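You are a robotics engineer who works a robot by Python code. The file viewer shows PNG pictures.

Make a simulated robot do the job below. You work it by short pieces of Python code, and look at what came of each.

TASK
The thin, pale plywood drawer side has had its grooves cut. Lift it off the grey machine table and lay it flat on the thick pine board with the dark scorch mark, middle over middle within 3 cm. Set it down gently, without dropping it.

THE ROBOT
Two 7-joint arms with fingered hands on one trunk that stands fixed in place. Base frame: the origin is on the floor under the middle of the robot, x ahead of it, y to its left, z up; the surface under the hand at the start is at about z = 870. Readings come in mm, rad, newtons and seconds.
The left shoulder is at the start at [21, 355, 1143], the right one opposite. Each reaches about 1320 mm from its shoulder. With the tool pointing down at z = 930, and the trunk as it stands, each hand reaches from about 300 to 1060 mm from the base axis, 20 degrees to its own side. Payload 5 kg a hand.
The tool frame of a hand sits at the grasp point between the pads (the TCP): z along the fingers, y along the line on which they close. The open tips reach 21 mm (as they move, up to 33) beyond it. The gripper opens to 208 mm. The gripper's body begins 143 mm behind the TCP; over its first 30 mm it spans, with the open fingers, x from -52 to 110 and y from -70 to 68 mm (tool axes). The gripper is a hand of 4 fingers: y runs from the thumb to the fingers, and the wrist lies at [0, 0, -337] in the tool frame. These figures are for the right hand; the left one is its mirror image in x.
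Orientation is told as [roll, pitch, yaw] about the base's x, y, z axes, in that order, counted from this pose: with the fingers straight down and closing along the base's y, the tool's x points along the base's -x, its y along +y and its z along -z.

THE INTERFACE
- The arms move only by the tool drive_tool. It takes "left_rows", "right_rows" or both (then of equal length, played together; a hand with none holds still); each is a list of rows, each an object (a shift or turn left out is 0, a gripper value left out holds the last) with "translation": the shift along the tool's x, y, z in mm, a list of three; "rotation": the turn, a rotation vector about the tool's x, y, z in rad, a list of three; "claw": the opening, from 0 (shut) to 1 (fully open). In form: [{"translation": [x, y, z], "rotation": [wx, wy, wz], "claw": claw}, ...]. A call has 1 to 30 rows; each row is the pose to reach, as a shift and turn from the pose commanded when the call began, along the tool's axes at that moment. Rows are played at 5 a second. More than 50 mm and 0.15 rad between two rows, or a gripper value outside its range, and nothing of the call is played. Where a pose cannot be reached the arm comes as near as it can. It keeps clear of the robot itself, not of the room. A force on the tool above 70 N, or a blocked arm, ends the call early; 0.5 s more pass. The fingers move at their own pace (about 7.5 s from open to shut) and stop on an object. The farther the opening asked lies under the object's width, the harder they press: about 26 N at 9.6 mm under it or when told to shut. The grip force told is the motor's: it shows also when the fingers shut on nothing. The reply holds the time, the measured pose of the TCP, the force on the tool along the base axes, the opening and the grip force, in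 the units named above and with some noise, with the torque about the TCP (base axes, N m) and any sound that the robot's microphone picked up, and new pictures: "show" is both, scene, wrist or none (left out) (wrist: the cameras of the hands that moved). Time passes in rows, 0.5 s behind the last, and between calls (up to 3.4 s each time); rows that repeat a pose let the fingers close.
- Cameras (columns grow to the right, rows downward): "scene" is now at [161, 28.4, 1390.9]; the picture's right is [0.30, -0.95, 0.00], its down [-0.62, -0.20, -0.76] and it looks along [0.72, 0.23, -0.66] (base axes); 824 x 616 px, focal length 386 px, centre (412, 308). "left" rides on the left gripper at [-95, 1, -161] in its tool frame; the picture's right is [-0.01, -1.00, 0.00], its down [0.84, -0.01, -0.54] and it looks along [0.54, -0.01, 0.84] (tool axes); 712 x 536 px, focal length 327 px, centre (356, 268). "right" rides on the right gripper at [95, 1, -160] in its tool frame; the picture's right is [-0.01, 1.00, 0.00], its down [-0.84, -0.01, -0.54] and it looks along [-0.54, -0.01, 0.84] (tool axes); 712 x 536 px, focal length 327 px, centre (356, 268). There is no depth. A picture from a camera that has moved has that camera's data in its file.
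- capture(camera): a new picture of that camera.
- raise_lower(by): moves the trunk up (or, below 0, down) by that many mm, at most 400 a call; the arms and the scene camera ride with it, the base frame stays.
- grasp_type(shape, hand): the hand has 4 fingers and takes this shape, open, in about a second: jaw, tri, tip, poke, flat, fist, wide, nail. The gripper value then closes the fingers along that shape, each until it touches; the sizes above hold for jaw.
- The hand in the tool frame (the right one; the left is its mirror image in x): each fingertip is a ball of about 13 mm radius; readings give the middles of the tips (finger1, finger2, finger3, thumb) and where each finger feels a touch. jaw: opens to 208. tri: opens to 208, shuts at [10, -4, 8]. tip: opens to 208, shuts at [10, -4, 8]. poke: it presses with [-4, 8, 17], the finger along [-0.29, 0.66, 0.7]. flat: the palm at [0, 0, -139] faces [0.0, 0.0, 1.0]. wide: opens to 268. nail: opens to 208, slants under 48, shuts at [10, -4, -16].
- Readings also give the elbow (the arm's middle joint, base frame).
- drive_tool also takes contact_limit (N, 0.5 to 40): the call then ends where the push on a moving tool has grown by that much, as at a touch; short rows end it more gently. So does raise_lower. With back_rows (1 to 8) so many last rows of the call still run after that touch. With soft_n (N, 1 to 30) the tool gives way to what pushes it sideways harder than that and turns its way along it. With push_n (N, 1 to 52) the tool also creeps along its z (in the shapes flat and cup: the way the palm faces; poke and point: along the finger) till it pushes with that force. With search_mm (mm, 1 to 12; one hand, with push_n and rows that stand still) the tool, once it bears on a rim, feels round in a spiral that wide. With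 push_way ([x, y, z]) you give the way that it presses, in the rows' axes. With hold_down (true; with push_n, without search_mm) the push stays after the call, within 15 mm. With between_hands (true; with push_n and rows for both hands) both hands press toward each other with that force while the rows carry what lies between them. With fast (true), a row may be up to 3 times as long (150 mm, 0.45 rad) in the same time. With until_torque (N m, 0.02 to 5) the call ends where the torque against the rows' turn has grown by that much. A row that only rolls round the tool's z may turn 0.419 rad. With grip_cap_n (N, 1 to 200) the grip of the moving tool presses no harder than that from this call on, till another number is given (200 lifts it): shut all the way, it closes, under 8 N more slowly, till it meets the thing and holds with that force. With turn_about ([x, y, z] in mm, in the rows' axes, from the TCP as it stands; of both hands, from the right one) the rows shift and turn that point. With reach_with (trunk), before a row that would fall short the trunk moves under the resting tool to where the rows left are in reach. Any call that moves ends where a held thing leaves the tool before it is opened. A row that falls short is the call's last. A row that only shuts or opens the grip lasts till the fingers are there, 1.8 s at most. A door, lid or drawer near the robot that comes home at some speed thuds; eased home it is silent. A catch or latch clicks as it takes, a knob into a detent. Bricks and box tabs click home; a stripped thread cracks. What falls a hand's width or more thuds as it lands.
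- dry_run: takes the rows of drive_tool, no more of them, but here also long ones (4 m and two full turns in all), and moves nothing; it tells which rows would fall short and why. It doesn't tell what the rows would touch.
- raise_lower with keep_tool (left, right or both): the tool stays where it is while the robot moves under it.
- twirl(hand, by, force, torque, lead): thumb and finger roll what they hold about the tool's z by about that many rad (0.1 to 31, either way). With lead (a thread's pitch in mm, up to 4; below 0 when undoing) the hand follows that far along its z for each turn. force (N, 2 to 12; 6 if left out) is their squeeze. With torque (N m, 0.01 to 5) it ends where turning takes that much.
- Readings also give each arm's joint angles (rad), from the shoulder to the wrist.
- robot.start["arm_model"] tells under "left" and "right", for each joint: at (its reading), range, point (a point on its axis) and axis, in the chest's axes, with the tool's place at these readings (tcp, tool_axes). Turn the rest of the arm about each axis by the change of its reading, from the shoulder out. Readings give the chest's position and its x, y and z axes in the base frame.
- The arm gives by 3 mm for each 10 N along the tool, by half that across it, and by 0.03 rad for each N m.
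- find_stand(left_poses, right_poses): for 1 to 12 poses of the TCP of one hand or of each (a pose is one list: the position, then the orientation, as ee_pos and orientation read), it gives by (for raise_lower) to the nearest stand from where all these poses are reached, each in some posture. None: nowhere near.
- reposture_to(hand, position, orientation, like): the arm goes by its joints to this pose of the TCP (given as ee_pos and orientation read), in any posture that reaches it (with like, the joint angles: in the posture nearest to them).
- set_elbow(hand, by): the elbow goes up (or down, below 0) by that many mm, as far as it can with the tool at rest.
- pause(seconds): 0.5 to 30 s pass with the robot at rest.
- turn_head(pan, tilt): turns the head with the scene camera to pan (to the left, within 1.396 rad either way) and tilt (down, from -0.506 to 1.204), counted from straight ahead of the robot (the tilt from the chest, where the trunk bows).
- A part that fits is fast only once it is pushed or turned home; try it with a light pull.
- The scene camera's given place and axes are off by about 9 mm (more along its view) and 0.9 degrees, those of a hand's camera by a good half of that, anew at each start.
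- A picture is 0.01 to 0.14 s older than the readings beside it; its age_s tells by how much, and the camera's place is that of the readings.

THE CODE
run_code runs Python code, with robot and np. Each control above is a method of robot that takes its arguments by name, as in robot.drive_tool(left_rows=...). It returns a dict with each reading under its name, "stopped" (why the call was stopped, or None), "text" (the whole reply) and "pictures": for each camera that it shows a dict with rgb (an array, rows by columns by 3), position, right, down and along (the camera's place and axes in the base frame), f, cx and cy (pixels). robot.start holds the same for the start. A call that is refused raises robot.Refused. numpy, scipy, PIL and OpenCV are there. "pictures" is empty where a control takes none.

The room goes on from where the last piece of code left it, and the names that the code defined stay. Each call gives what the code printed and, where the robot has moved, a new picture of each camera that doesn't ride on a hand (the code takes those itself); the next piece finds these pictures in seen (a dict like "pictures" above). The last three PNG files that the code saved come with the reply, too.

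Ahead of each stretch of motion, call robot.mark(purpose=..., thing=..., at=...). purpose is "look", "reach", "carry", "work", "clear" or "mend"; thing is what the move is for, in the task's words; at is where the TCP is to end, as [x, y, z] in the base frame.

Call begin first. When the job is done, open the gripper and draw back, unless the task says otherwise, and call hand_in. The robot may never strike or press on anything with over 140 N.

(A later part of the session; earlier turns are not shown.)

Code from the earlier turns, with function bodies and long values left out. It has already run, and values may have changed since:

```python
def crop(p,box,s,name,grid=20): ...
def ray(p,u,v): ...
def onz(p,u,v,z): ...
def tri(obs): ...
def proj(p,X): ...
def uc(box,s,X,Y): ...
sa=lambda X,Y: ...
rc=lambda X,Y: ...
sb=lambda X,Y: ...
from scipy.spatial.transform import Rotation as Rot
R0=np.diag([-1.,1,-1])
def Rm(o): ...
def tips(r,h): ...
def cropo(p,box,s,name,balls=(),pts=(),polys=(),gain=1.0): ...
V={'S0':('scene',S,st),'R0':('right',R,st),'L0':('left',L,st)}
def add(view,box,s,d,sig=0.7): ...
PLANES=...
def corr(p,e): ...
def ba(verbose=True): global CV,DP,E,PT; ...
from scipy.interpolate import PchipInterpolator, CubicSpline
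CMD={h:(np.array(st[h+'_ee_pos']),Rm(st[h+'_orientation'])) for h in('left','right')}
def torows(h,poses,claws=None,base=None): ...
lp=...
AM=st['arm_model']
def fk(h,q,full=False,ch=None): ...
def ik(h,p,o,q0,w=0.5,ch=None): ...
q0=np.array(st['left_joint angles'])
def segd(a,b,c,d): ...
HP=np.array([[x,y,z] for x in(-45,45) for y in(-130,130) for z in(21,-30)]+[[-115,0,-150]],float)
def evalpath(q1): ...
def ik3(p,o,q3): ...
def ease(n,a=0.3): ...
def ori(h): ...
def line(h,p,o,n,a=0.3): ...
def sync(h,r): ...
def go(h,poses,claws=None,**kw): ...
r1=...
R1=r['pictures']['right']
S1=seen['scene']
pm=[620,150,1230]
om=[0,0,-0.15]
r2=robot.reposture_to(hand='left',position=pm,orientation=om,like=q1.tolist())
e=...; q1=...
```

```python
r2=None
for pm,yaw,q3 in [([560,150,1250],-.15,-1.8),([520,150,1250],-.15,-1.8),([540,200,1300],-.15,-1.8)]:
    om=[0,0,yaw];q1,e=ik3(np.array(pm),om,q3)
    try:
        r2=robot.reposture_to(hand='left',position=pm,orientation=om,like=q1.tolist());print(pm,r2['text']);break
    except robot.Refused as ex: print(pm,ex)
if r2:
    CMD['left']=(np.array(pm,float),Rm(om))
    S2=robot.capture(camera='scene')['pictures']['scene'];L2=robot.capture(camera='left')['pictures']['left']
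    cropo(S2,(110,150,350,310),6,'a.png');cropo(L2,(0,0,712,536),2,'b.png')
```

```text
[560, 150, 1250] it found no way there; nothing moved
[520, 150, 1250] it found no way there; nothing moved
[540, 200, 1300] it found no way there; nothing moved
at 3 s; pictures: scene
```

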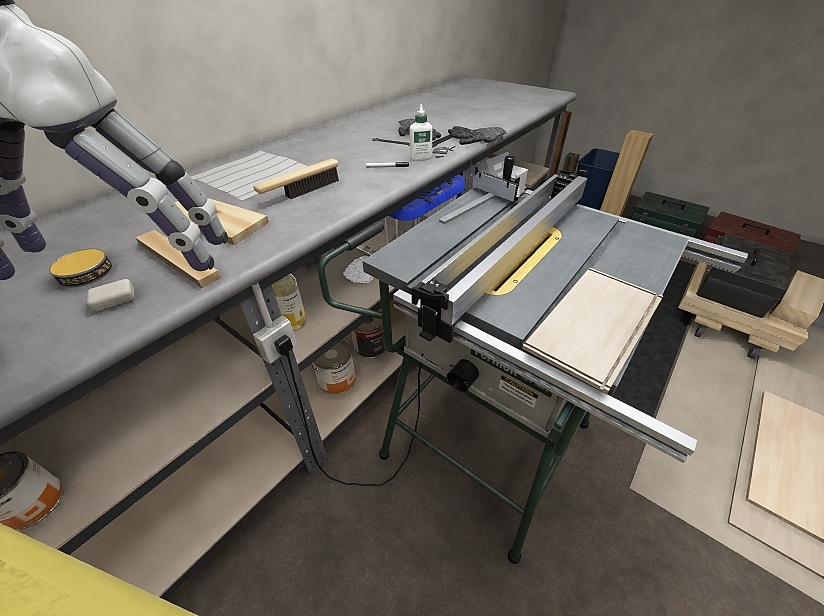

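```python
def ev2(qa,qb):
    ss=np.linspace(0,1,21);F=[fk('left',qa+(qb-qa)*s,True) for s in ss]
    ps=np.array([f[0] for f in F]);ln=ps[0]+(ps[-1]-ps[0])*ss[:,None]
    low=min((f[0]+HP@f[1].T)[:,2].min() for f in F)
    return dict(sync=round(np.linalg.norm(ps-ln,axis=1).max()),sink=round(min(ps[0,2],ps[-1,2])-ps[:,2].min()),tilt=round(max(np.degrees(np.arccos(-f[1][2,2])) for f in F)),low=round(low),elb=round(min(f[2][3][2] for f in F)),wr=round(min(f[2][5][2] for f in F)))
for pm,yaw,q3 in [([620,150,1230],-.15,-1.75),([560,150,1250],-.15,-1.8),([520,150,1250],-.15,-1.8),([540,200,1300],-.15,-1.8),([540,300,1200],0,-1.8),([480,300,1200],0,-1.8),([480,400,1200],0.2,-1.8),([480,200,1180],0,-1.8),([480,200,1180],0,-2.1)]:
    q1,e=ik3(np.array(pm),[0,0,yaw],q3);print(pm,q1,ev2(q0,q1))
for p in [[600,200,1125],[560,150,1250],[620,150,1230],[480,300,1200]]:
    print(p,robot.dry_run(left_rows=torows('left',[(p,[0,0,0])]))['text'])
```

```text
code19:6: RuntimeWarning: invalid value encountered in arccos
  return dict(sync=round(np.linalg.norm(ps-ln,axis=1).max()),sink=round(min(ps[0,2],ps[-1,2])-ps[:,2].min()),tilt=round(max(np.degrees(np.arccos(-f[1][2,2])) for f in F)),low=round(low),elb=round(min(f[2][3][2] for f in F)),wr=round(min(f[2][5][2] for f in F)))
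Traceback (most recent call last):
  File "code19", line 8, in <module>
    q1,e=ik3(np.array(pm),[0,0,yaw],q3);print(pm,q1,ev2(q0,q1))
                                                    ~~~^^^^^^^
  File "code19", line 6, in ev2
    return dict(sync=round(np.linalg.norm(ps-ln,axis=1).max()),sink=round(min(ps[0,2],ps[-1,2])-ps[:,2].min()),tilt=round(max(np.degrees(np.arccos(-f[1][2,2])) for f in F)),low=round(low),elb=round(min(f[2][3][2] for f in F)),wr=round(min(f[2][5][2] for f in F)))
                                                                                                                    ~~~~~^^^^^^^^^^^^^^^^^^^^^^^^^^^^^^^^^^^^^^^^^^^^^^^^^^^
ValueError: cannot convert float NaN to integer
at 3 s; pictures: none, as the robot has not moved
```

```python
def ev2(qa,qb):
    ss=np.linspace(0,1,21);F=[fk('left',qa+(qb-qa)*s,True) for s in ss]
    ps=np.array([f[0] for f in F]);ln=ps[0]+(ps[-1]-ps[0])*ss[:,None]
    low=min((f[0]+HP@f[1].T)[:,2].min() for f in F)
    return dict(sync=round(np.linalg.norm(ps-ln,axis=1).max()),sink=round(min(ps[0,2],ps[-1,2])-ps[:,2].min()),tilt=round(max(np.degrees(np.arccos(min(1,-f[1][2,2]))) for f in F)),low=round(low),elb=round(min(f[2][3][2] for f in F)),wr=round(min(f[2][5][2] for f in F)))
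for pm,yaw,q3 in [([620,150,1230],-.15,-1.75),([560,150,1250],-.15,-1.8),([520,150,1250],-.15,-1.8),([540,200,1300],-.15,-1.8),([540,300,1200],0,-1.8),([480,300,1200],0,-1.8),([480,400,1200],0.2,-1.8),([480,200,1180],0,-1.8),([480,200,1180],0,-2.1)]:
    q1,e=ik3(np.array(pm),[0,0,yaw],q3);print(pm,q1,ev2(q0,q1))
for p in [[600,200,1125],[560,150,1250],[620,150,1230],[480,300,1200],[700,0,1150]]:
    print(p,robot.dry_run(left_rows=torows('left',[(p,[0,0,0])]))['text'].split('\n')[0])
```

```text
[620, 150, 1230] [ 2.31  0.44 -1.75  1.52 -0.91  1.75 -0.64] {'sync': 189, 'sink': 43, 'tilt': 45, 'low': 979, 'elb': 1123, 'wr': 1333}
[560, 150, 1250] [ 2.43  0.47 -1.8   1.63 -0.81  1.72 -0.6 ] {'sync': 167, 'sink': 24, 'tilt': 46, 'low': 999, 'elb': 1132, 'wr': 1351}
[520, 150, 1250] [ 2.48  0.5  -1.8   1.71 -0.77  1.69 -0.55] {'sync': 154, 'sink': 17, 'tilt': 45, 'low': 1007, 'elb': 1137, 'wr': 1361}
[540, 200, 1300] [ 2.5   0.54 -1.8   1.61 -0.77  1.81 -0.64] {'sync': 164, 'sink': 12, 'tilt': 44, 'low': 1014, 'elb': 1140, 'wr': 1370}
[540, 300, 1200] [ 2.4   0.77 -1.8   1.84 -0.91  1.76 -0.51] {'sync': 142, 'sink': 44, 'tilt': 37, 'low': 988, 'elb': 1148, 'wr': 1357}
[480, 300, 1200] [ 2.47  0.82 -1.8   1.96 -0.85  1.75 -0.43] {'sync': 124, 'sink': 34, 'tilt': 37, 'low': 1000, 'elb': 1154, 'wr': 1370}
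[480, 400, 1200] [ 2.47  0.99 -1.8   1.97 -0.92  1.86 -0.35] {'sync': 125, 'sink': 40, 'tilt': 32, 'low': 1001, 'elb': 1161, 'wr': 1378}
[480, 200, 1180] [ 2.45  0.65 -1.8   1.95 -0.82  1.63 -0.33] {'sync': 127, 'sink': 34, 'tilt': 41, 'low': 995, 'elb': 1145, 'wr': 1358}
[480, 200, 1180] [ 2.69  0.57 -2.1   1.95 -0.68  1.47 -0.5 ] {'sync': 110, 'sink': 30, 'tilt': 47, 'low': 993, 'elb': 1147, 'wr': 1344}
[600, 200, 1125] every row is in reach
[560, 150, 1250] left hand would fall short: row 1 (row 1: joint 2 at its end (1 is at the shoulder); short by 47.0 mm and 0.052 rad; another posture of the arm reaches the last pose; with reach_with the robot looks for a place from which the rows are in reach)
[620, 150, 1230] left hand would fall short: row 1 (row 1: joint 2 at its end (1 is at the shoulder); short by 65.0 mm and 0.052 rad; another posture of the arm reaches the last pose; with reach_with the robot looks for a place from which the rows are in reach)
[480, 300, 1200] every row is in reach
[700, 0, 1150] left hand would fall short: row 1 (row 1: joint 2 at its end (1 is at the shoulder); short by 213.0 mm and 0.14 rad; another posture of the arm reaches the last pose; with reach_with the robot looks for a place from which the rows are in reach)
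at 3 s; pictures: scene
```

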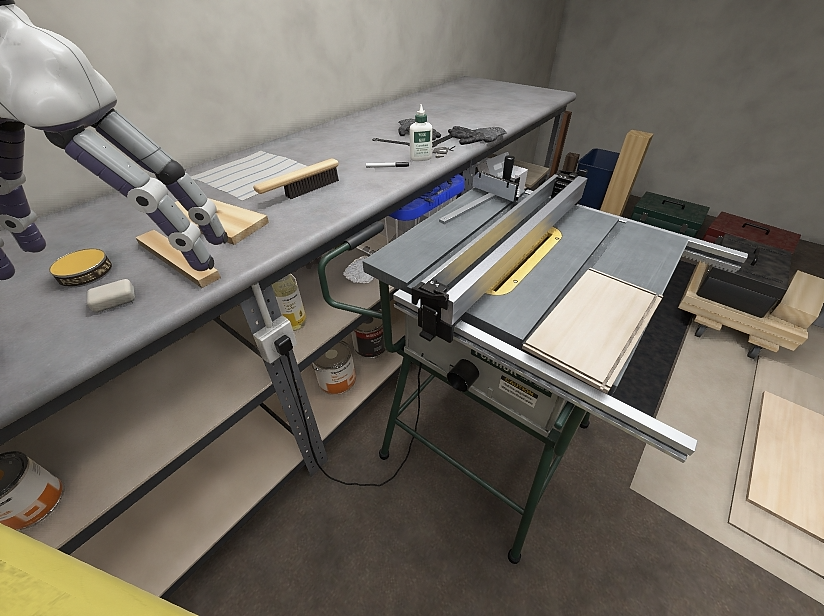

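```python
import time
def toeul(Rr):
    U,_,Vt=np.linalg.svd(Rr);return Rot.from_matrix(U@Vt@R0.T).as_euler('xyz')
def jpath(qs,n):
    qs=np.array(qs);f=CubicSpline(np.linspace(0,1,len(qs)),qs,bc_type='natural');out=[]
    for s in np.arange(1,n+1)/n:
        a,b=fk('left',f(s));out.append((a,toeul(b)))
    return out
HOV=([767,-137,1010],[0,0,-.393])
for pm,yaw,q3 in [([560,150,1250],-.15,-1.8),([480,200,1180],0,-1.8),([480,200,1100],0,-1.3),([480,200,1100],0,-1.8)]:
    q1,e=ik3(np.array(pm),[0,0,yaw],q3)
    ps=jpath([q0,q1],24)+[HOV];t=time.time()
    print(pm,ev2(q0,q1),robot.dry_run(left_rows=torows('left',ps))['text'].split('\n')[0],time.time()-t)
```

```text
[560, 150, 1250] {'sync': 167, 'sink': 24, 'tilt': 46, 'low': 999, 'elb': 1132, 'wr': 1351} every row is in reach 0.40012502670288086
[480, 200, 1180] {'sync': 127, 'sink': 34, 'tilt': 41, 'low': 995, 'elb': 1145, 'wr': 1358} every row is in reach 0.45813465118408203
[480, 200, 1100] {'sync': 144, 'sink': 50, 'tilt': 31, 'low': 962, 'elb': 1114, 'wr': 1339} left hand would fall short: row 25 (row 25: joint 2 at its end (1 is at the shoulder); short by 384.0 mm and 0.332 rad; another posture of the arm reaches the last pose; with reach_with the robot looks for a place from which the rows are in reach) 0.39484524726867676
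[480, 200, 1100] {'sync': 122, 'sink': 32, 'tilt': 39, 'low': 966, 'elb': 1140, 'wr': 1332} every row is in reach 0.5627841949462891
at 3 s; pictures: scene
```

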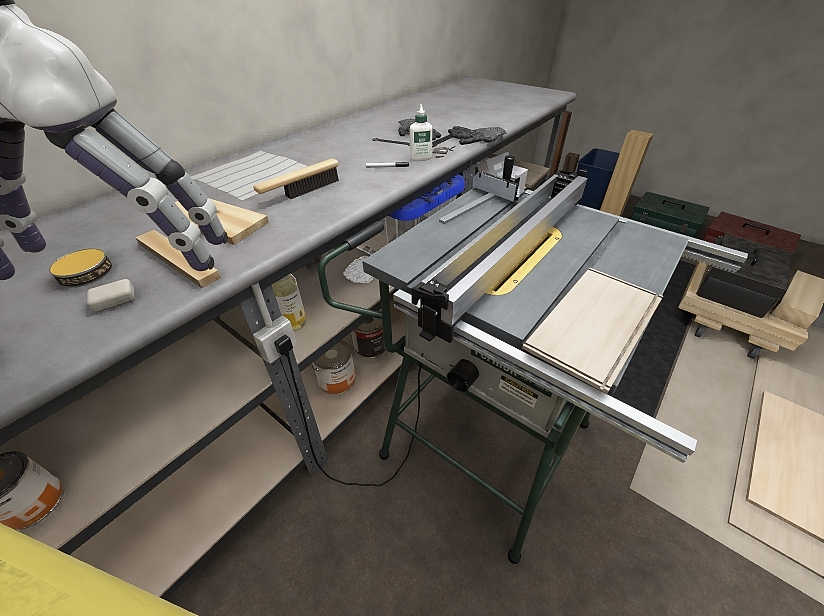

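```python
def jac(q):
    a,b=fk('left',q);J=np.zeros((6,7))
    for i in range(7):
        d=q.copy();d[i]+=1e-4;a2,b2=fk('left',d)
        W=b2@np.linalg.inv(b);J[:3,i]=(a2-a)/1e-4/1000;J[3:,i]=np.array([W[2,1]-W[1,2],W[0,2]-W[2,0],W[1,0]-W[0,1]])/2e-4
    return a,b,J
def simik(ps,q,kn=0.0):
    q=q.copy();rg=np.array(AM['left']['range']);mid=rg.mean(1);out=[]
    for p,o in ps:
        for it in range(5):
            a,b,J=jac(q);e=np.r_[(np.array(p)-a)/1000,Rot.from_matrix(Rm(o)@b.T).as_rotvec()]
            Jp=J.T@np.linalg.inv(J@J.T+1e-4*np.eye(6))
            q=np.clip(q+Jp@e*(0.5 if it<3 else 1)+kn*(np.eye(7)-Jp@J)@(mid-q),rg[:,0],rg[:,1])
        out.append((q.copy(),fk('left',q,True)[2][3]))
    return out
def mkpath(pe,yawe,tilt=0.75,bulge=(0,0,0),n=24,pk=0.45):
    p0=CMD['left'][0];o0=ori('left');pe=np.array(pe,float);out=[]
    c1=p0+np.array([10,70,0])+bulge;c2=np.array([500,380,1150.])+bulge
    for s in ease(n,0.15):
        p=(1-s)**3*p0+3*s*(1-s)**2*c1+3*s*s*(1-s)*c2+s**3*pe
        w=np.sin(np.pi*s**(np.log(.5)/np.log(pk)))
        Rr=Rot.from_rotvec([-tilt*w,0,0]).as_matrix()@Rm(o0+(np.array([0,0,yawe])-o0)*s)
        out.append((p,toeul(Rr)))
    return out
def steps(ps,h='left'):
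    Pp=[CMD[h][0]]+[np.array(p) for p,o in ps];Rr=[CMD[h][1]]+[Rm(o) for p,o in ps]
    return round(max(np.linalg.norm(np.diff(Pp,axis=0),axis=1)),1),round(max(Rot.from_matrix(a.T@b).magnitude() for a,b in zip(Rr,Rr[1:])),3)
for tilt in (0.5,0.6,0.7,0.8):
  for by in (-40,0,40):
    ps=mkpath([630,110,1140],-.2,tilt,np.array([0,by,0]))
    low=min((p+HP@Rm(o).T)[:,2].min() for p,o in ps)
    s0=simik(ps,q0);s1=simik(ps,q0,0.02)
    print(tilt,by,steps(ps),round(low),[round(min(e[2] for q,e in s)) for s in(s0,s1)],[s[-1][0][:3] for s in(s0,s1)],robot.dry_run(left_rows=torows('left',ps+[HOV]))['text'].split('\n')[0][:70])
```

```text
0.5 -40 (np.float64(36.7), 0.09) 1056 [1367, 1380] [array([-0.78,  2.57,  1.18]), array([-0.67,  2.57,  1.02])] left hand would fall short: row 21, 22, 23, 24, 25 (row 21: joint 2 at
0.5 0 (np.float64(41.0), 0.09) 1056 [1354, 1368] [array([-0.77,  2.57,  1.17]), array([-0.67,  2.57,  1.02])] left hand would fall short: row 21, 22, 23, 24, 25 (row 21: joint 2 at
0.5 40 (np.float64(45.5), 0.09) 1056 [1341, 1355] [array([-0.77,  2.57,  1.16]), array([-0.67,  2.57,  1.01])] left hand would fall short: row 22, 23, 24, 25 (row 22: joint 2 at its
0.6 -40 (np.float64(36.7), 0.106) 1045 [1336, 1348] [array([-0.77,  2.57,  1.17]), array([-0.67,  2.57,  1.01])] left hand would fall short: row 21, 22, 23, 24, 25 (row 21: joint 2 at
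0.6 0 (np.float64(41.0), 0.106) 1045 [1322, 1333] [array([-0.77,  2.57,  1.16]), array([-0.67,  2.57,  1.01])] left hand would fall short: row 22, 23, 24, 25 (row 22: joint 2 at its
0.6 40 (np.float64(45.5), 0.106) 1045 [1309, 1320] [array([-0.76,  2.57,  1.15]), array([-0.66,  2.57,  1.01])] left hand would fall short: row 22, 23, 24, 25 (row 22: joint 2 at its
0.7 -40 (np.float64(36.7), 0.123) 1036 [1300, 1310] [array([-0.76,  2.57,  1.15]), array([-0.66,  2.57,  1.01])] left hand would fall short: row 22, 23, 24, 25 (row 22: joint 2 at its
0.7 0 (np.float64(41.0), 0.123) 1036 [1286, 1295] [array([-0.76,  2.57,  1.15]), array([-0.66,  2.57,  1.01])] left hand would fall short: row 22, 23, 24, 25 (row 22: joint 2 at its
0.7 40 (np.float64(45.5), 0.123) 1036 [1273, 1281] [array([-0.75,  2.57,  1.14]), array([-0.66,  2.57,  1.01])] left hand would fall short: row 22, 23, 24, 25 (row 22: joint 2 at its
0.8 -40 (np.float64(36.7), 0.139) 1027 [1261, 1268] [array([-0.75,  2.57,  1.14]), array([-0.66,  2.57,  1.01])] left hand would fall short: row 22, 23, 24, 25 (row 22: joint 2 at its
0.8 0 (np.float64(41.0), 0.139) 1027 [1245, 1251] [array([-0.75,  2.57,  1.14]), array([-0.66,  2.57,  1.  ])] left hand would fall short: row 22, 23, 24, 25 (row 22: joint 2 at its
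0.8 40 (np.float64(45.5), 0.139) 1027 [1231, 1234] [array([-0.75,  2.57,  1.13]), array([-0.66,  2.57,  1.  ])] left hand would fall short: row 22, 23, 24, 25 (row 22: joint 2 at its
at 3 s; pictures: scene
```

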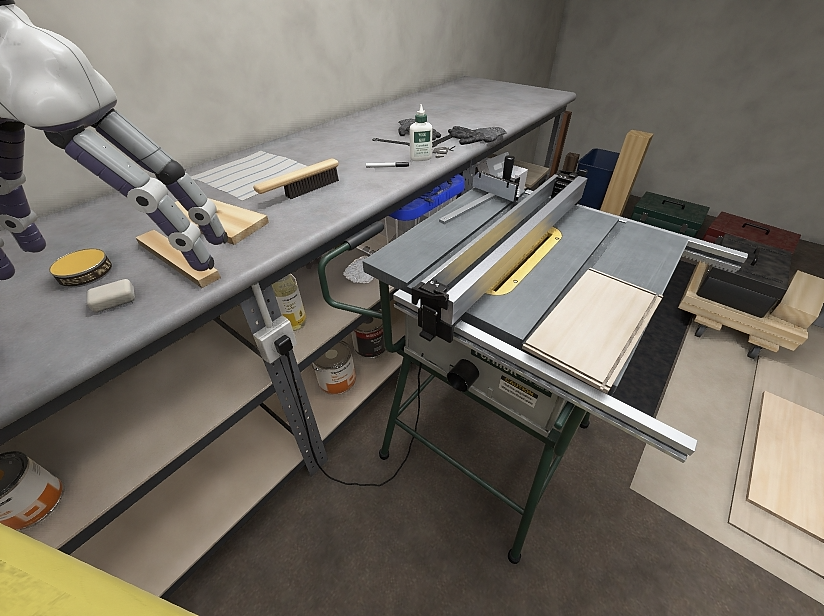

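```python
def jpath2(qa,qb,n):
    out=[];off=CMD['left'][0]-fk('left',qa)[0]
    for s in ease(n,0.12):
        a,b=fk('left',qa+(qb-qa)*s);out.append((a+off*(1-s),toeul(b)))
    return out
for pm,yaw,q3 in [([560,150,1250],-.15,-1.8),([480,200,1180],0,-1.8),([600,130,1180],-.2,-1.8),([600,130,1180],-.2,-2.1),([600,130,1180],-.2,-1.5),([600,130,1180],-.2,-1.3),([560,130,1160],-.2,-1.8)]:
    q1,e=ik3(np.array(pm),[0,0,yaw],q3)
    ps=jpath2(q0,q1,26)
    s0=simik(ps,q0);s1=simik(ps,q0,0.02)
    print(pm,q3,ev2(q0,q1),steps(ps),[round(min(e[2] for q,e in s)) for s in(s0,s1)],[s[-1][0][:3] for s in(s0,s1)],robot.dry_run(left_rows=torows('left',ps+[HOV]))['text'].split('\n')[0][:70])
    if pm==[600,130,1180] and q3==-1.8:
        for (p,o),(q,e) in zip(ps,s0): print('   ',p.round(),o,q,e.round())
```

```text
[560, 150, 1250] -1.8 {'sync': 167, 'sink': 24, 'tilt': 46, 'low': 999, 'elb': 1132, 'wr': 1351} (np.float64(37.9), 0.113) [1218, 1227] [array([-0.55,  2.57,  1.12]), array([-0.46,  2.57,  0.99])] every row is in reach
[480, 200, 1180] -1.8 {'sync': 127, 'sink': 34, 'tilt': 41, 'low': 995, 'elb': 1145, 'wr': 1358} (np.float64(31.8), 0.104) [1231, 1239] [array([-0.35,  2.57,  0.9 ]), array([-0.3 ,  2.57,  0.84])] every row is in reach
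[600, 130, 1180] -1.8 {'sync': 174, 'sink': 51, 'tilt': 45, 'low': 970, 'elb': 1122, 'wr': 1322} (np.float64(39.4), 0.115) [1223, 1232] [array([-0.68,  2.57,  1.14]), array([-0.58,  2.57,  1.  ])] every row is in reach
    [ 436.  518. 1133.] [-0.01  0.    0.38] [ 0.13  2.28  0.22  2.1  -0.78  1.48 -0.66] [  16.  737. 1483.]
    [ 436.  530. 1135.] [-0.05  0.    0.41] [ 0.17  2.24  0.18  2.09 -0.79  1.49 -0.66] [   4.  751. 1466.]
    [ 435.  548. 1135.] [-0.14  0.01  0.45] [ 0.26  2.17  0.1   2.07 -0.8   1.5  -0.65] [ -15.  776. 1432.]
    [ 437.  564. 1131.] [-0.23  0.02  0.49] [ 0.35  2.09  0.01  2.05 -0.8   1.5  -0.65] [ -30.  799. 1392.]
    [ 441.  575. 1125.] [-0.32  0.05  0.51] [ 0.45  2.02 -0.08  2.03 -0.8   1.5  -0.66] [ -39.  816. 1356.]
    [ 447.  579. 1116.] [-0.4   0.07  0.52] [ 0.53  1.96 -0.18  2.01 -0.78  1.49 -0.68] [ -42.  829. 1326.]
    [ 457.  576. 1106.] [-0.48  0.1   0.51] [ 0.58  1.92 -0.25  1.99 -0.76  1.46 -0.71] [ -39.  837. 1302.]
    [ 469.  568. 1097.] [-0.55  0.13  0.48] [ 0.59  1.88 -0.29  1.97 -0.74  1.44 -0.74] [ -29.  845. 1282.]
    [ 484.  553. 1089.] [-0.61  0.15  0.44] [ 0.57  1.82 -0.27  1.95 -0.73  1.43 -0.75] [ -10.  852. 1259.]
    [ 500.  533. 1084.] [-0.67  0.17  0.39] [ 0.49  1.72 -0.17  1.93 -0.74  1.45 -0.74] [  21.  860. 1223.]
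    [ 517.  508. 1081.] [-0.71  0.18  0.34] [ 0.15  1.71  0.13  1.91 -0.7   1.42 -0.78] [  46.  859. 1225.]
    [ 533.  478. 1081.] [-0.74  0.19  0.28] [-0.07  1.83  0.24  1.89 -0.58  1.33 -0.91] [  67.  846. 1278.]
    [ 548.  445. 1084.] [-0.76  0.19  0.21] [-0.22  1.92  0.33  1.87 -0.48  1.28 -1.01] [  97.  830. 1317.]
    [ 561.  409. 1089.] [-0.77  0.19  0.14] [-0.34  2.01  0.41  1.85 -0.4   1.25 -1.08] [ 131.  810. 1349.]
    [ 572.  371. 1096.] [-0.76  0.18  0.08] [-0.43  2.1   0.49  1.83 -0.34  1.24 -1.13] [ 164.  787. 1377.]
    [ 580.  334. 1104.] [-0.73  0.17  0.02] [-0.49  2.19  0.55  1.81 -0.31  1.23 -1.17] [ 195.  760. 1403.]
    [ 586.  297. 1113.] [-0.69  0.16 -0.04] [-0.52  2.28  0.6   1.79 -0.29  1.24 -1.18] [ 222.  729. 1428.]
    [ 589.  262. 1122.] [-0.63  0.14 -0.09] [-0.54  2.37  0.64  1.77 -0.28  1.24 -1.18] [ 244.  695. 1453.]
    [ 591.  229. 1131.] [-0.56  0.13 -0.13] [-0.55  2.46  0.68  1.75 -0.28  1.25 -1.17] [ 261.  659. 1478.]
    [ 591.  200. 1139.] [-0.48  0.11 -0.17] [-0.54  2.55  0.7   1.73 -0.3   1.26 -1.16] [ 271.  620. 1502.]
    [ 591.  176. 1146.] [-0.38  0.1  -0.19] [-0.54  2.57  0.75  1.71 -0.35  1.28 -1.11] [ 272.  612. 1507.]
    [ 592.  156. 1154.] [-0.28  0.08 -0.21] [-0.55  2.57  0.82  1.69 -0.43  1.31 -1.03] [ 275.  610. 1506.]
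    [ 594.  141. 1163.] [-0.17  0.05 -0.21] [-0.57  2.57  0.91  1.68 -0.54  1.36 -0.94] [ 281.  609. 1503.]
    [ 597.  133. 1173.] [-0.07  0.02 -0.21] [-0.6   2.57  0.99  1.67 -0.64  1.43 -0.84] [ 289.  607. 1498.]
    [ 600.  130. 1179.] [-0.01  0.   -0.2 ] [-0.64  2.57  1.07  1.66 -0.73  1.49 -0.77] [ 301.  606. 1490.]
    [ 600.  130. 1180.] [ 0.   0.  -0.2] [-0.68  2.57  1.14  1.65 -0.78  1.53 -0.72] [ 316.  605. 1478.]
[600, 130, 1180] -2.1 {'sync': 148, 'sink': 45, 'tilt': 51, 'low': 971, 'elb': 1127, 'wr': 1306} (np.float64(42.2), 0.123) [1014, 1031] [array([ 1.88,  0.42, -1.2 ]), array([ 1.89,  0.42, -1.22])] every row is in reach
[600, 130, 1180] -1.5 {'sync': 196, 'sink': 59, 'tilt': 40, 'low': 969, 'elb': 1108, 'wr': 1333} (np.float64(38.3), 0.108) [1246, 1259] [array([-0.68,  2.57,  1.14]), array([-0.58,  2.57,  1.  ])] every row is in reach
[600, 130, 1180] -1.3 {'sync': 210, 'sink': 66, 'tilt': 36, 'low': 967, 'elb': 1094, 'wr': 1338} (np.float64(38.4), 0.105) [1267, 1279] [array([-0.68,  2.57,  1.14]), array([-0.58,  2.57,  1.  ])] left hand would fall short: row 24, 25, 26, 27 (row 24: joint 2 at its
[560, 130, 1160] -1.8 {'sync': 157, 'sink': 49, 'tilt': 44, 'low': 973, 'elb': 1127, 'wr': 1328} (np.float64(38.1), 0.113) [1213, 1224] [array([-0.63,  2.57,  1.11]), array([-0.54,  2.57,  0.98])] every row is in reach
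at 3 s; pictures: scene
```

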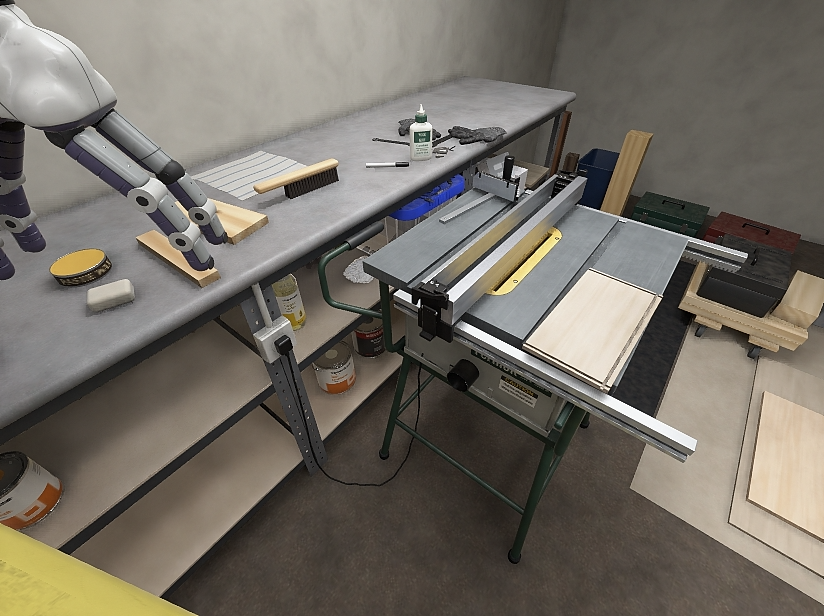

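```python
robot.mark(purpose='reach',thing='plywood drawer side',at=[767,-137,905])
r2=robot.raise_lower(by=100);print(r2['text'])
sync('left',r2);sync('right',r2)
CH=np.array(r2['chest position']);CA=np.array(r2['chest axes']).T;q0=np.array(r2['left_joint angles'])
S2=robot.capture(camera='scene')['pictures']['scene'];L2=robot.capture(camera='left')['pictures']['left']
cropo(S2,(110,170,350,350),6,'a.png');cropo(L2,(0,0,712,536),2,'b.png')
for pm,yaw,q3 in [([600,130,1280],-.2,-1.8),([650,80,1180],-.25,-1.8),([650,80,1180],-.25,-2.1),([650,80,1180],-.25,-1.5),([620,100,1200],-.2,-1.8),([620,100,1200],-.2,-1.5)]:
    q1,e=ik3(np.array(pm),[0,0,yaw],q3)
    ps=jpath2(q0,q1,26)
    print(pm,q3,ev2(q0,q1),steps(ps),robot.dry_run(left_rows=torows('left',ps+[HOV]))['text'].split('\n')[0][:70])
```

```text
clock: 4.9
left_ee_pos: [436.0, 515.5, 1231.1]
left_orientation: [0.001, 0.0, 0.376]
left_contact_force: [0.1, 0.3, 0.2]
left_ft_torque: [0.03, 0.02, -0.01]
left_finger_gap: 207.9
left_gripper_force: 0.0
left_shape: jaw
left_fingertips: [[-29.0, 116.7, 8.7], [28.7, 116.9, 8.3], [29.2, -116.8, 7.6], [-29.3, -116.6, 7.5]]
left_joint angles: [0.065, 2.189, 0.328, 2.103, -0.846, 1.557, -0.583]
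left_elbow: [35.0, 762.6, 1548.5]
right_ee_pos: [599.5, -441.3, 1218.2]
right_orientation: [-0.002, 0.003, 0.85]
right_contact_force: [1.3, 0.4, -0.3]
right_ft_torque: [0.01, 0.01, -0.04]
right_finger_gap: 207.9
right_gripper_force: 0.1
right_shape: jaw
right_fingertips: [[28.7, 115.0, 9.2], [-28.8, 116.1, 8.8], [-28.8, -116.0, 8.7], [28.9, -117.0, 7.4]]
right_joint angles: [1.876, 0.976, -1.321, 1.813, 1.881, -2.009, -1.491]
right_elbow: [319.3, -756.7, 1347.6]
trunk travel left (down, up): [-621.0, 0.0]
chest position: [-0.1, -0.1, 1242.8]
chest axes: [[1.0, 0.0, 0.0005], [0.0, 1.0, 0.0], [-0.0005, 0.0, 1.0]]
head pan, tilt: [0.307, 0.716]
[600, 130, 1280] -1.8 {'sync': 165, 'sink': 52, 'tilt': 44, 'low': 1070, 'elb': 1212, 'wr': 1426} (np.float64(39.0), 0.111) every row is in reach
[650, 80, 1180] -1.8 {'sync': 181, 'sink': 47, 'tilt': 44, 'low': 1023, 'elb': 1189, 'wr': 1376} (np.float64(43.2), 0.117) every row is in reach
[650, 80, 1180] -2.1 {'sync': 148, 'sink': 31, 'tilt': 51, 'low': 1030, 'elb': 1197, 'wr': 1364} (np.float64(46.1), 0.126) every row is in reach
[650, 80, 1180] -1.5 {'sync': 211, 'sink': 64, 'tilt': 38, 'low': 1015, 'elb': 1171, 'wr': 1381} (np.float64(41.9), 0.11) every row is in reach
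[620, 100, 1200] -1.8 {'sync': 168, 'sink': 52, 'tilt': 43, 'low': 1039, 'elb': 1199, 'wr': 1394} (np.float64(41.0), 0.113) every row is in reach
[620, 100, 1200] -1.5 {'sync': 196, 'sink': 67, 'tilt': 38, 'low': 1033, 'elb': 1182, 'wr': 1400} (np.float64(39.5), 0.107) every row is in reach
at 5 s; pictures: scene, a.png, b.png
```

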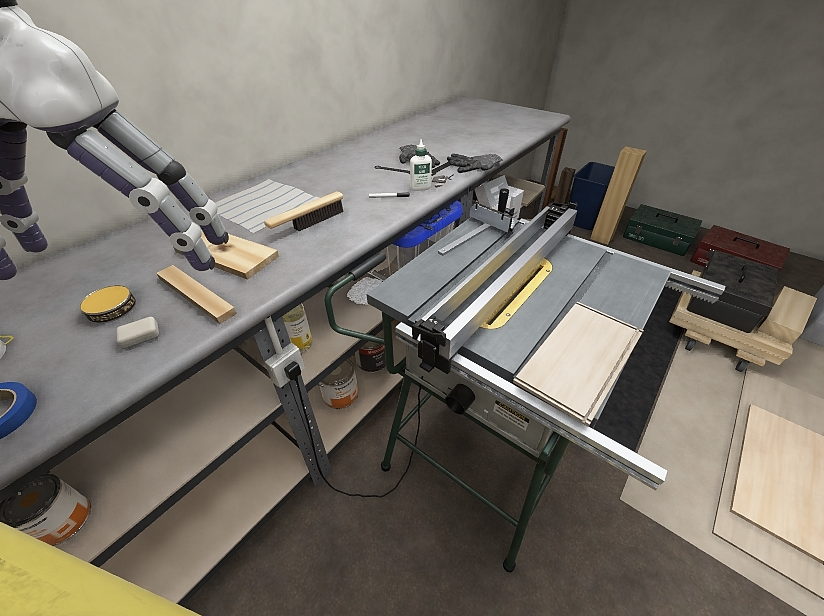

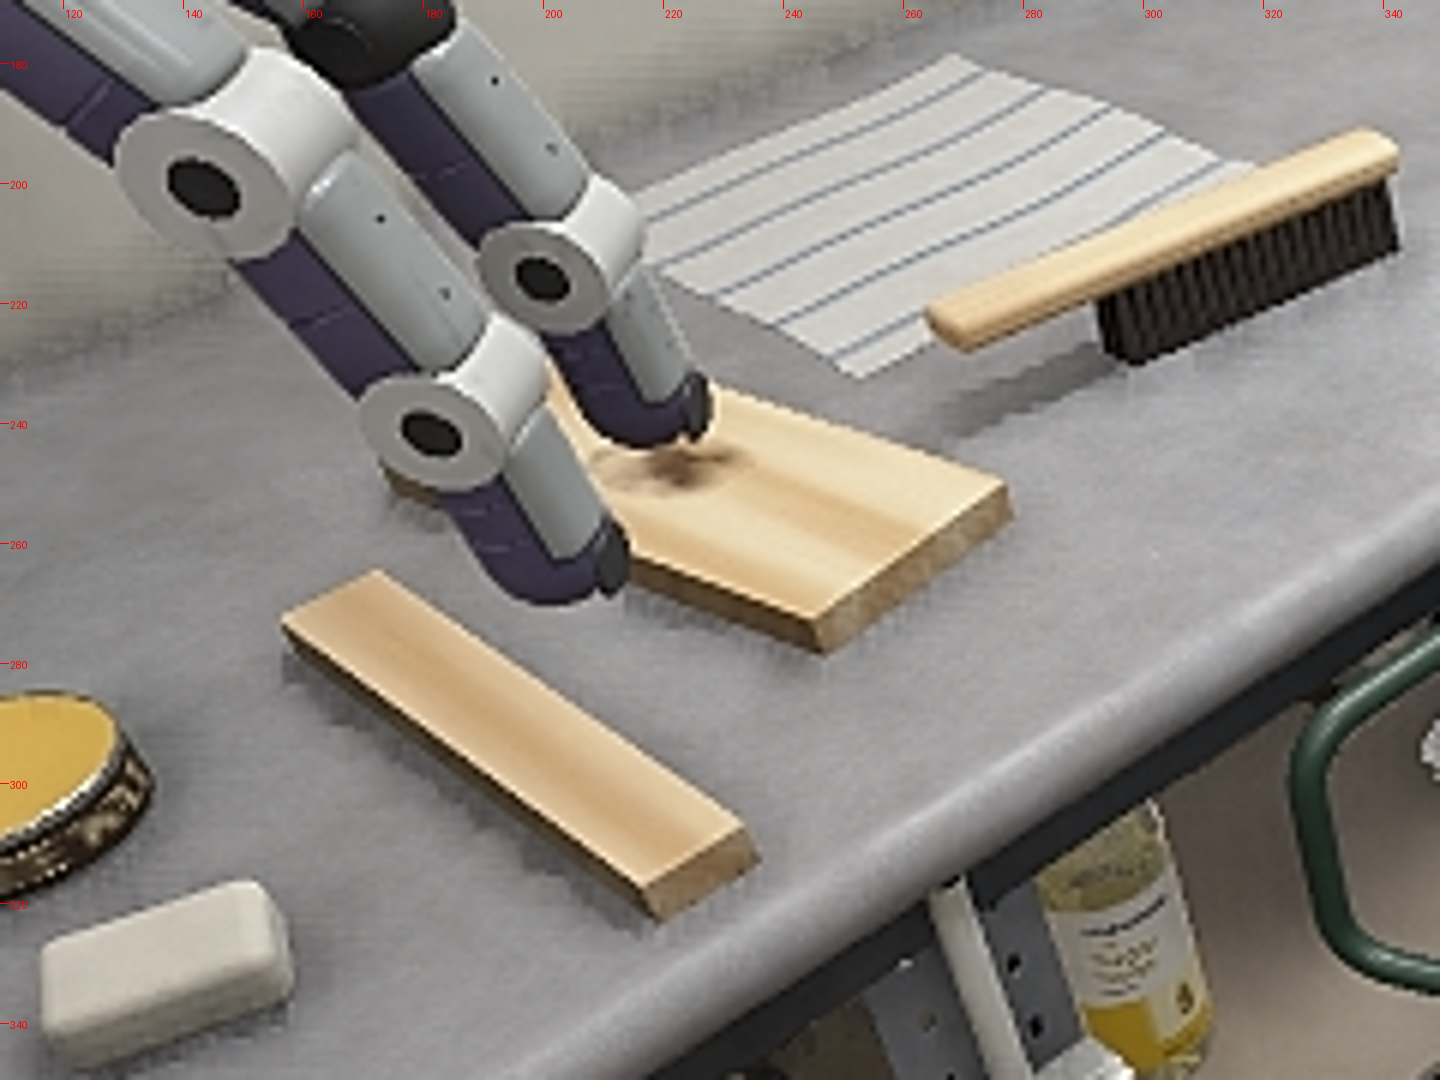

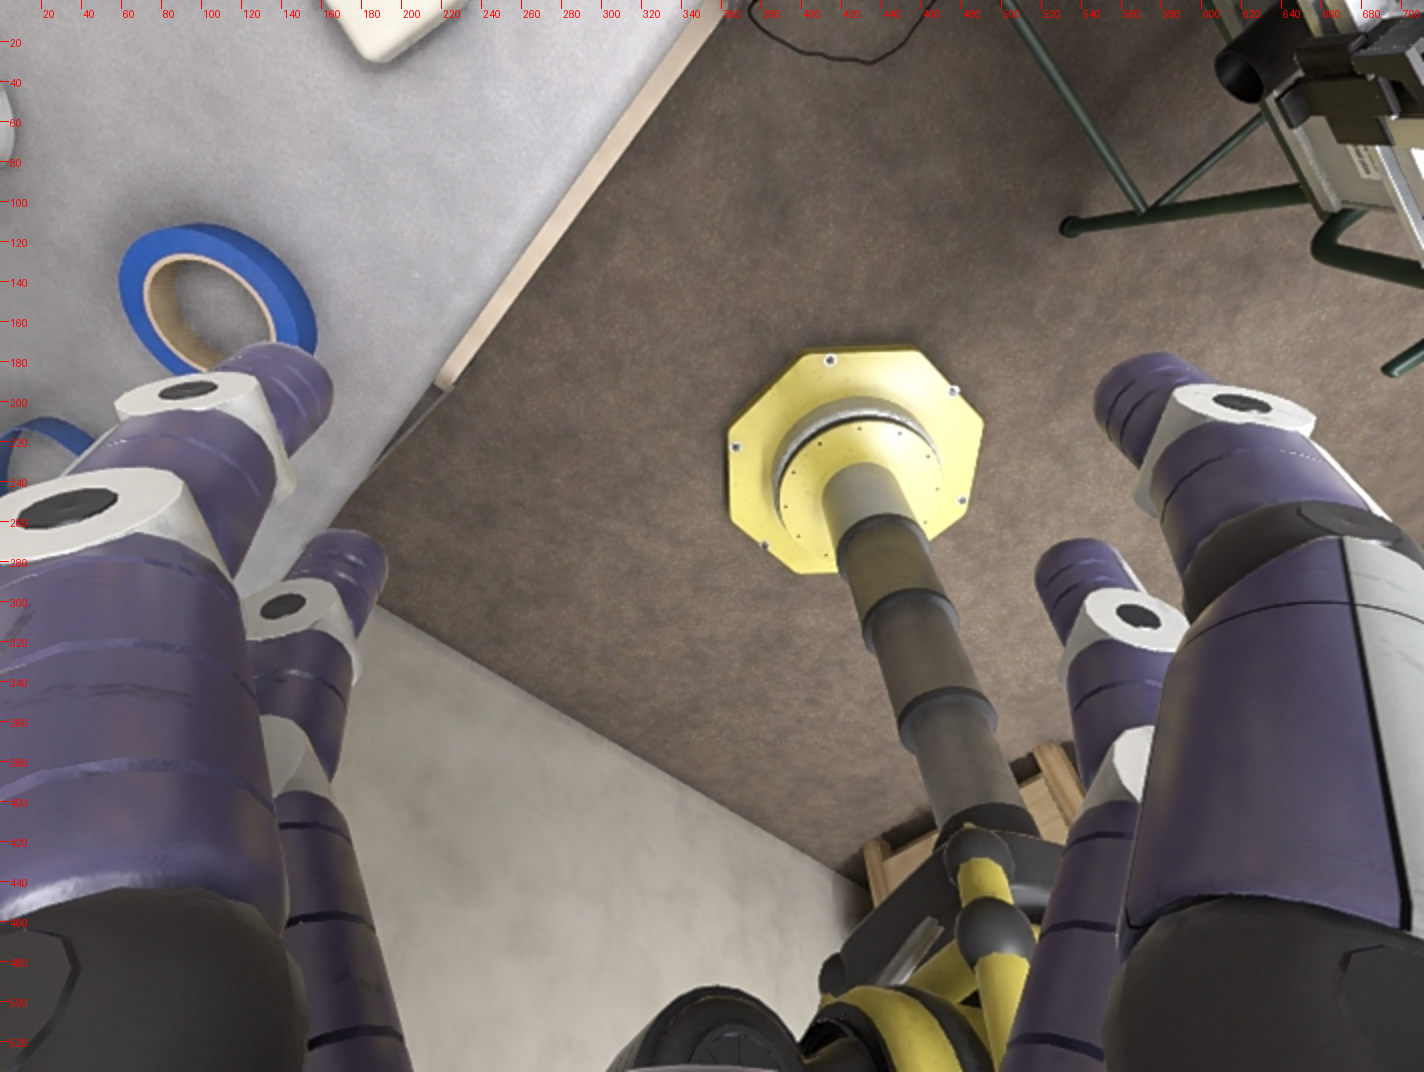

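```python
q1,e=ik3(np.array([620,110,1200]),[0,0,-.2],-1.8)
ps=jpath2(q0,q1,28)
d=robot.dry_run(left_rows=torows('left',ps+[HOV]))['text'];print(d,steps(ps))
if d.startswith('every row'):
    robot.mark(purpose='reach',thing='plywood drawer side',at=[767,-137,905])
    r3=go('left',ps,np.linspace(1,0.86,29)[1:]);print(r3['text'])
    S3=robot.capture(camera='scene')['pictures']['scene'];L3=robot.capture(camera='left')['pictures']['left']
    cropo(S3,(110,170,350,350),6,'a.png');cropo(L3,(0,0,712,536),2,'b.png')
```

```text
every row is in reach
left fingertips at the last pose, as now bent (base frame): [[838.0, -41.0, 1004.0], [785.0, -18.0, 1004.0], [695.0, -234.0, 1004.0], [749.0, -257.0, 1004.0]] (np.float64(37.5), 0.105)
clock: 11.0
left_ee_pos: [619.1, 109.7, 1201.6]
left_orientation: [0.006, -0.004, -0.202]
left_contact_force: [-0.4, 0.0, 0.6]
left_ft_torque: [0.04, -0.05, 0.01]
left_finger_gap: 178.1
left_gripper_force: 0.1
left_shape: jaw
left_fingertips: [[-28.9, 102.0, 8.0], [29.0, 102.7, 9.8], [29.1, -102.1, 8.9], [-29.1, -101.2, 7.8]]
left_joint angles: [1.962, 0.44, -1.484, 1.676, -1.19, 1.78, -0.482]
left_elbow: [458.4, 538.0, 1426.6]
right_ee_pos: [598.7, -440.6, 1220.4]
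right_orientation: [-0.002, 0.002, 0.848]
right_contact_force: [0.1, 0.4, -0.3]
right_ft_torque: [0.01, 0.02, -0.03]
right_finger_gap: 207.9
right_gripper_force: 0.0
right_shape: jaw
right_fingertips: [[28.7, 115.0, 9.2], [-28.8, 116.1, 8.8], [-28.8, -116.0, 8.7], [28.9, -117.0, 7.4]]
right_joint angles: [1.876, 0.974, -1.319, 1.813, 1.881, -2.011, -1.489]
right_elbow: [320.1, -755.6, 1346.0]
left joints allow a turn about the tool's z of: [2.443, -4.014]
trunk travel left (down, up): [-621.0, 0.0]
chest position: [-0.5, -0.2, 1243.0]
chest axes: [[1.0, -0.0001, 0.0008], [0.0001, 1.0, 0.0], [-0.0008, 0.0, 1.0]]
head pan, tilt: [0.307, 0.716]
at 11 s; pictures: scene, a.png, b.png
```

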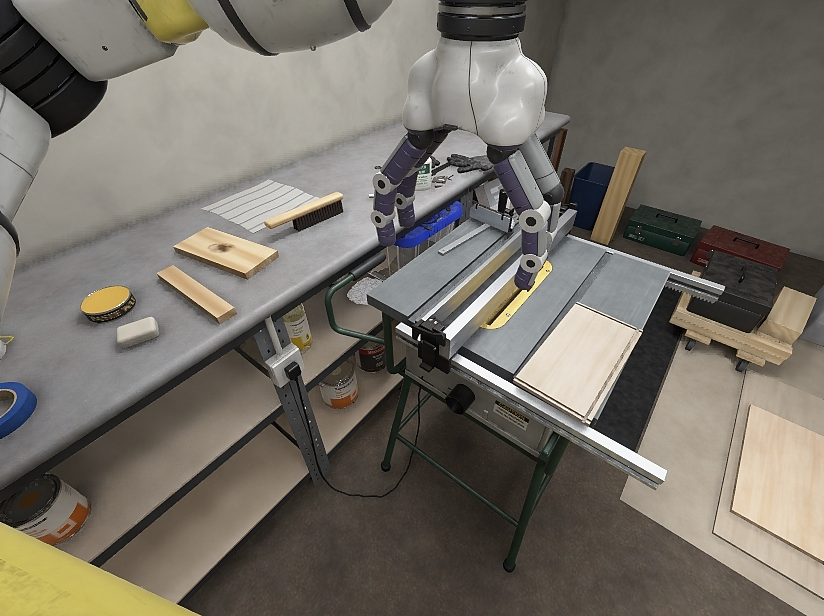

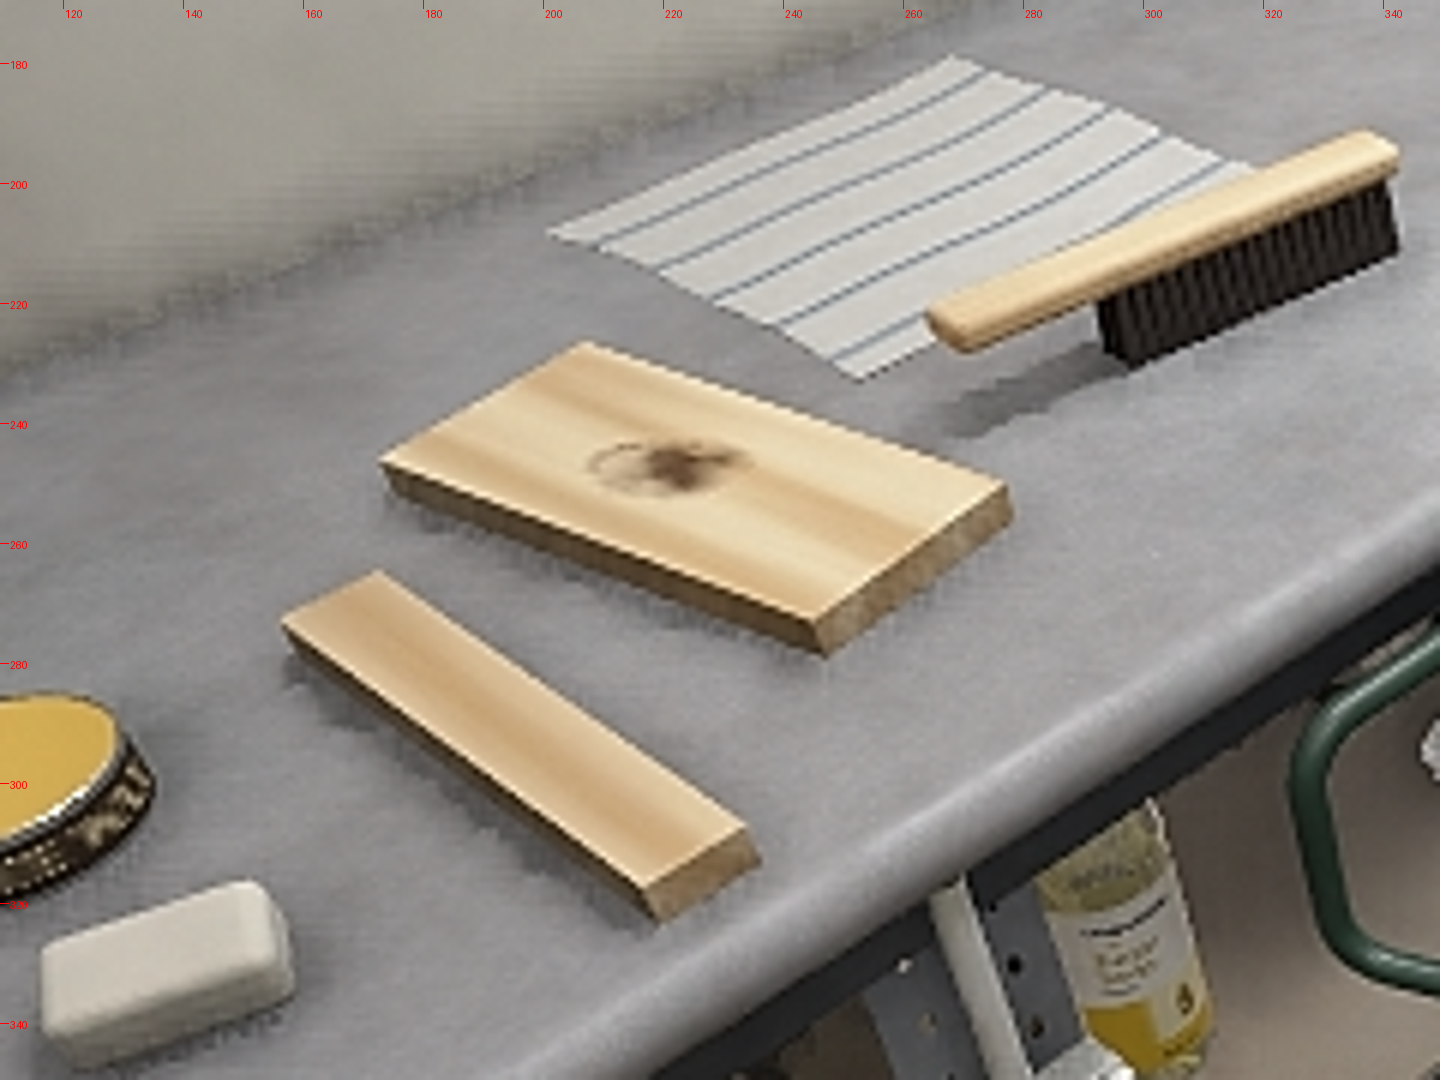

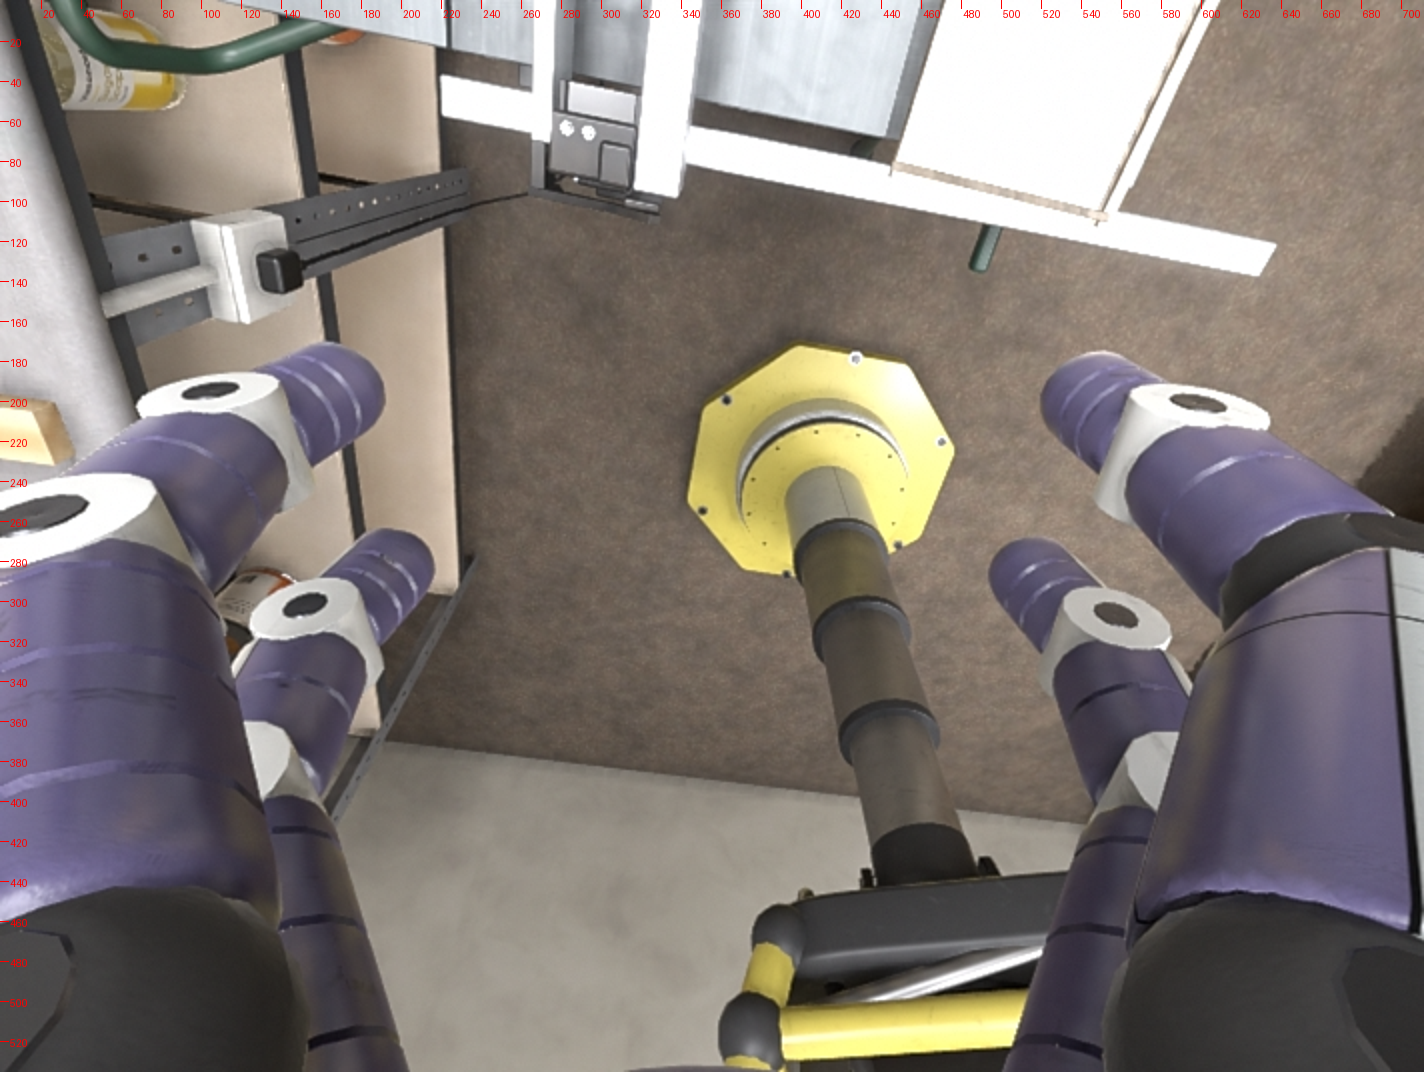

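```python
cropo(L3,(0,180,80,250),12,'a.png',gain=0.7)
cropo(L3,(200,20,660,150),3,'b.png',gain=0.4)
cropo(S3,(360,170,680,500),4,'c.png')
```

```text
at 11 s; pictures: a.png, b.png, c.png
```

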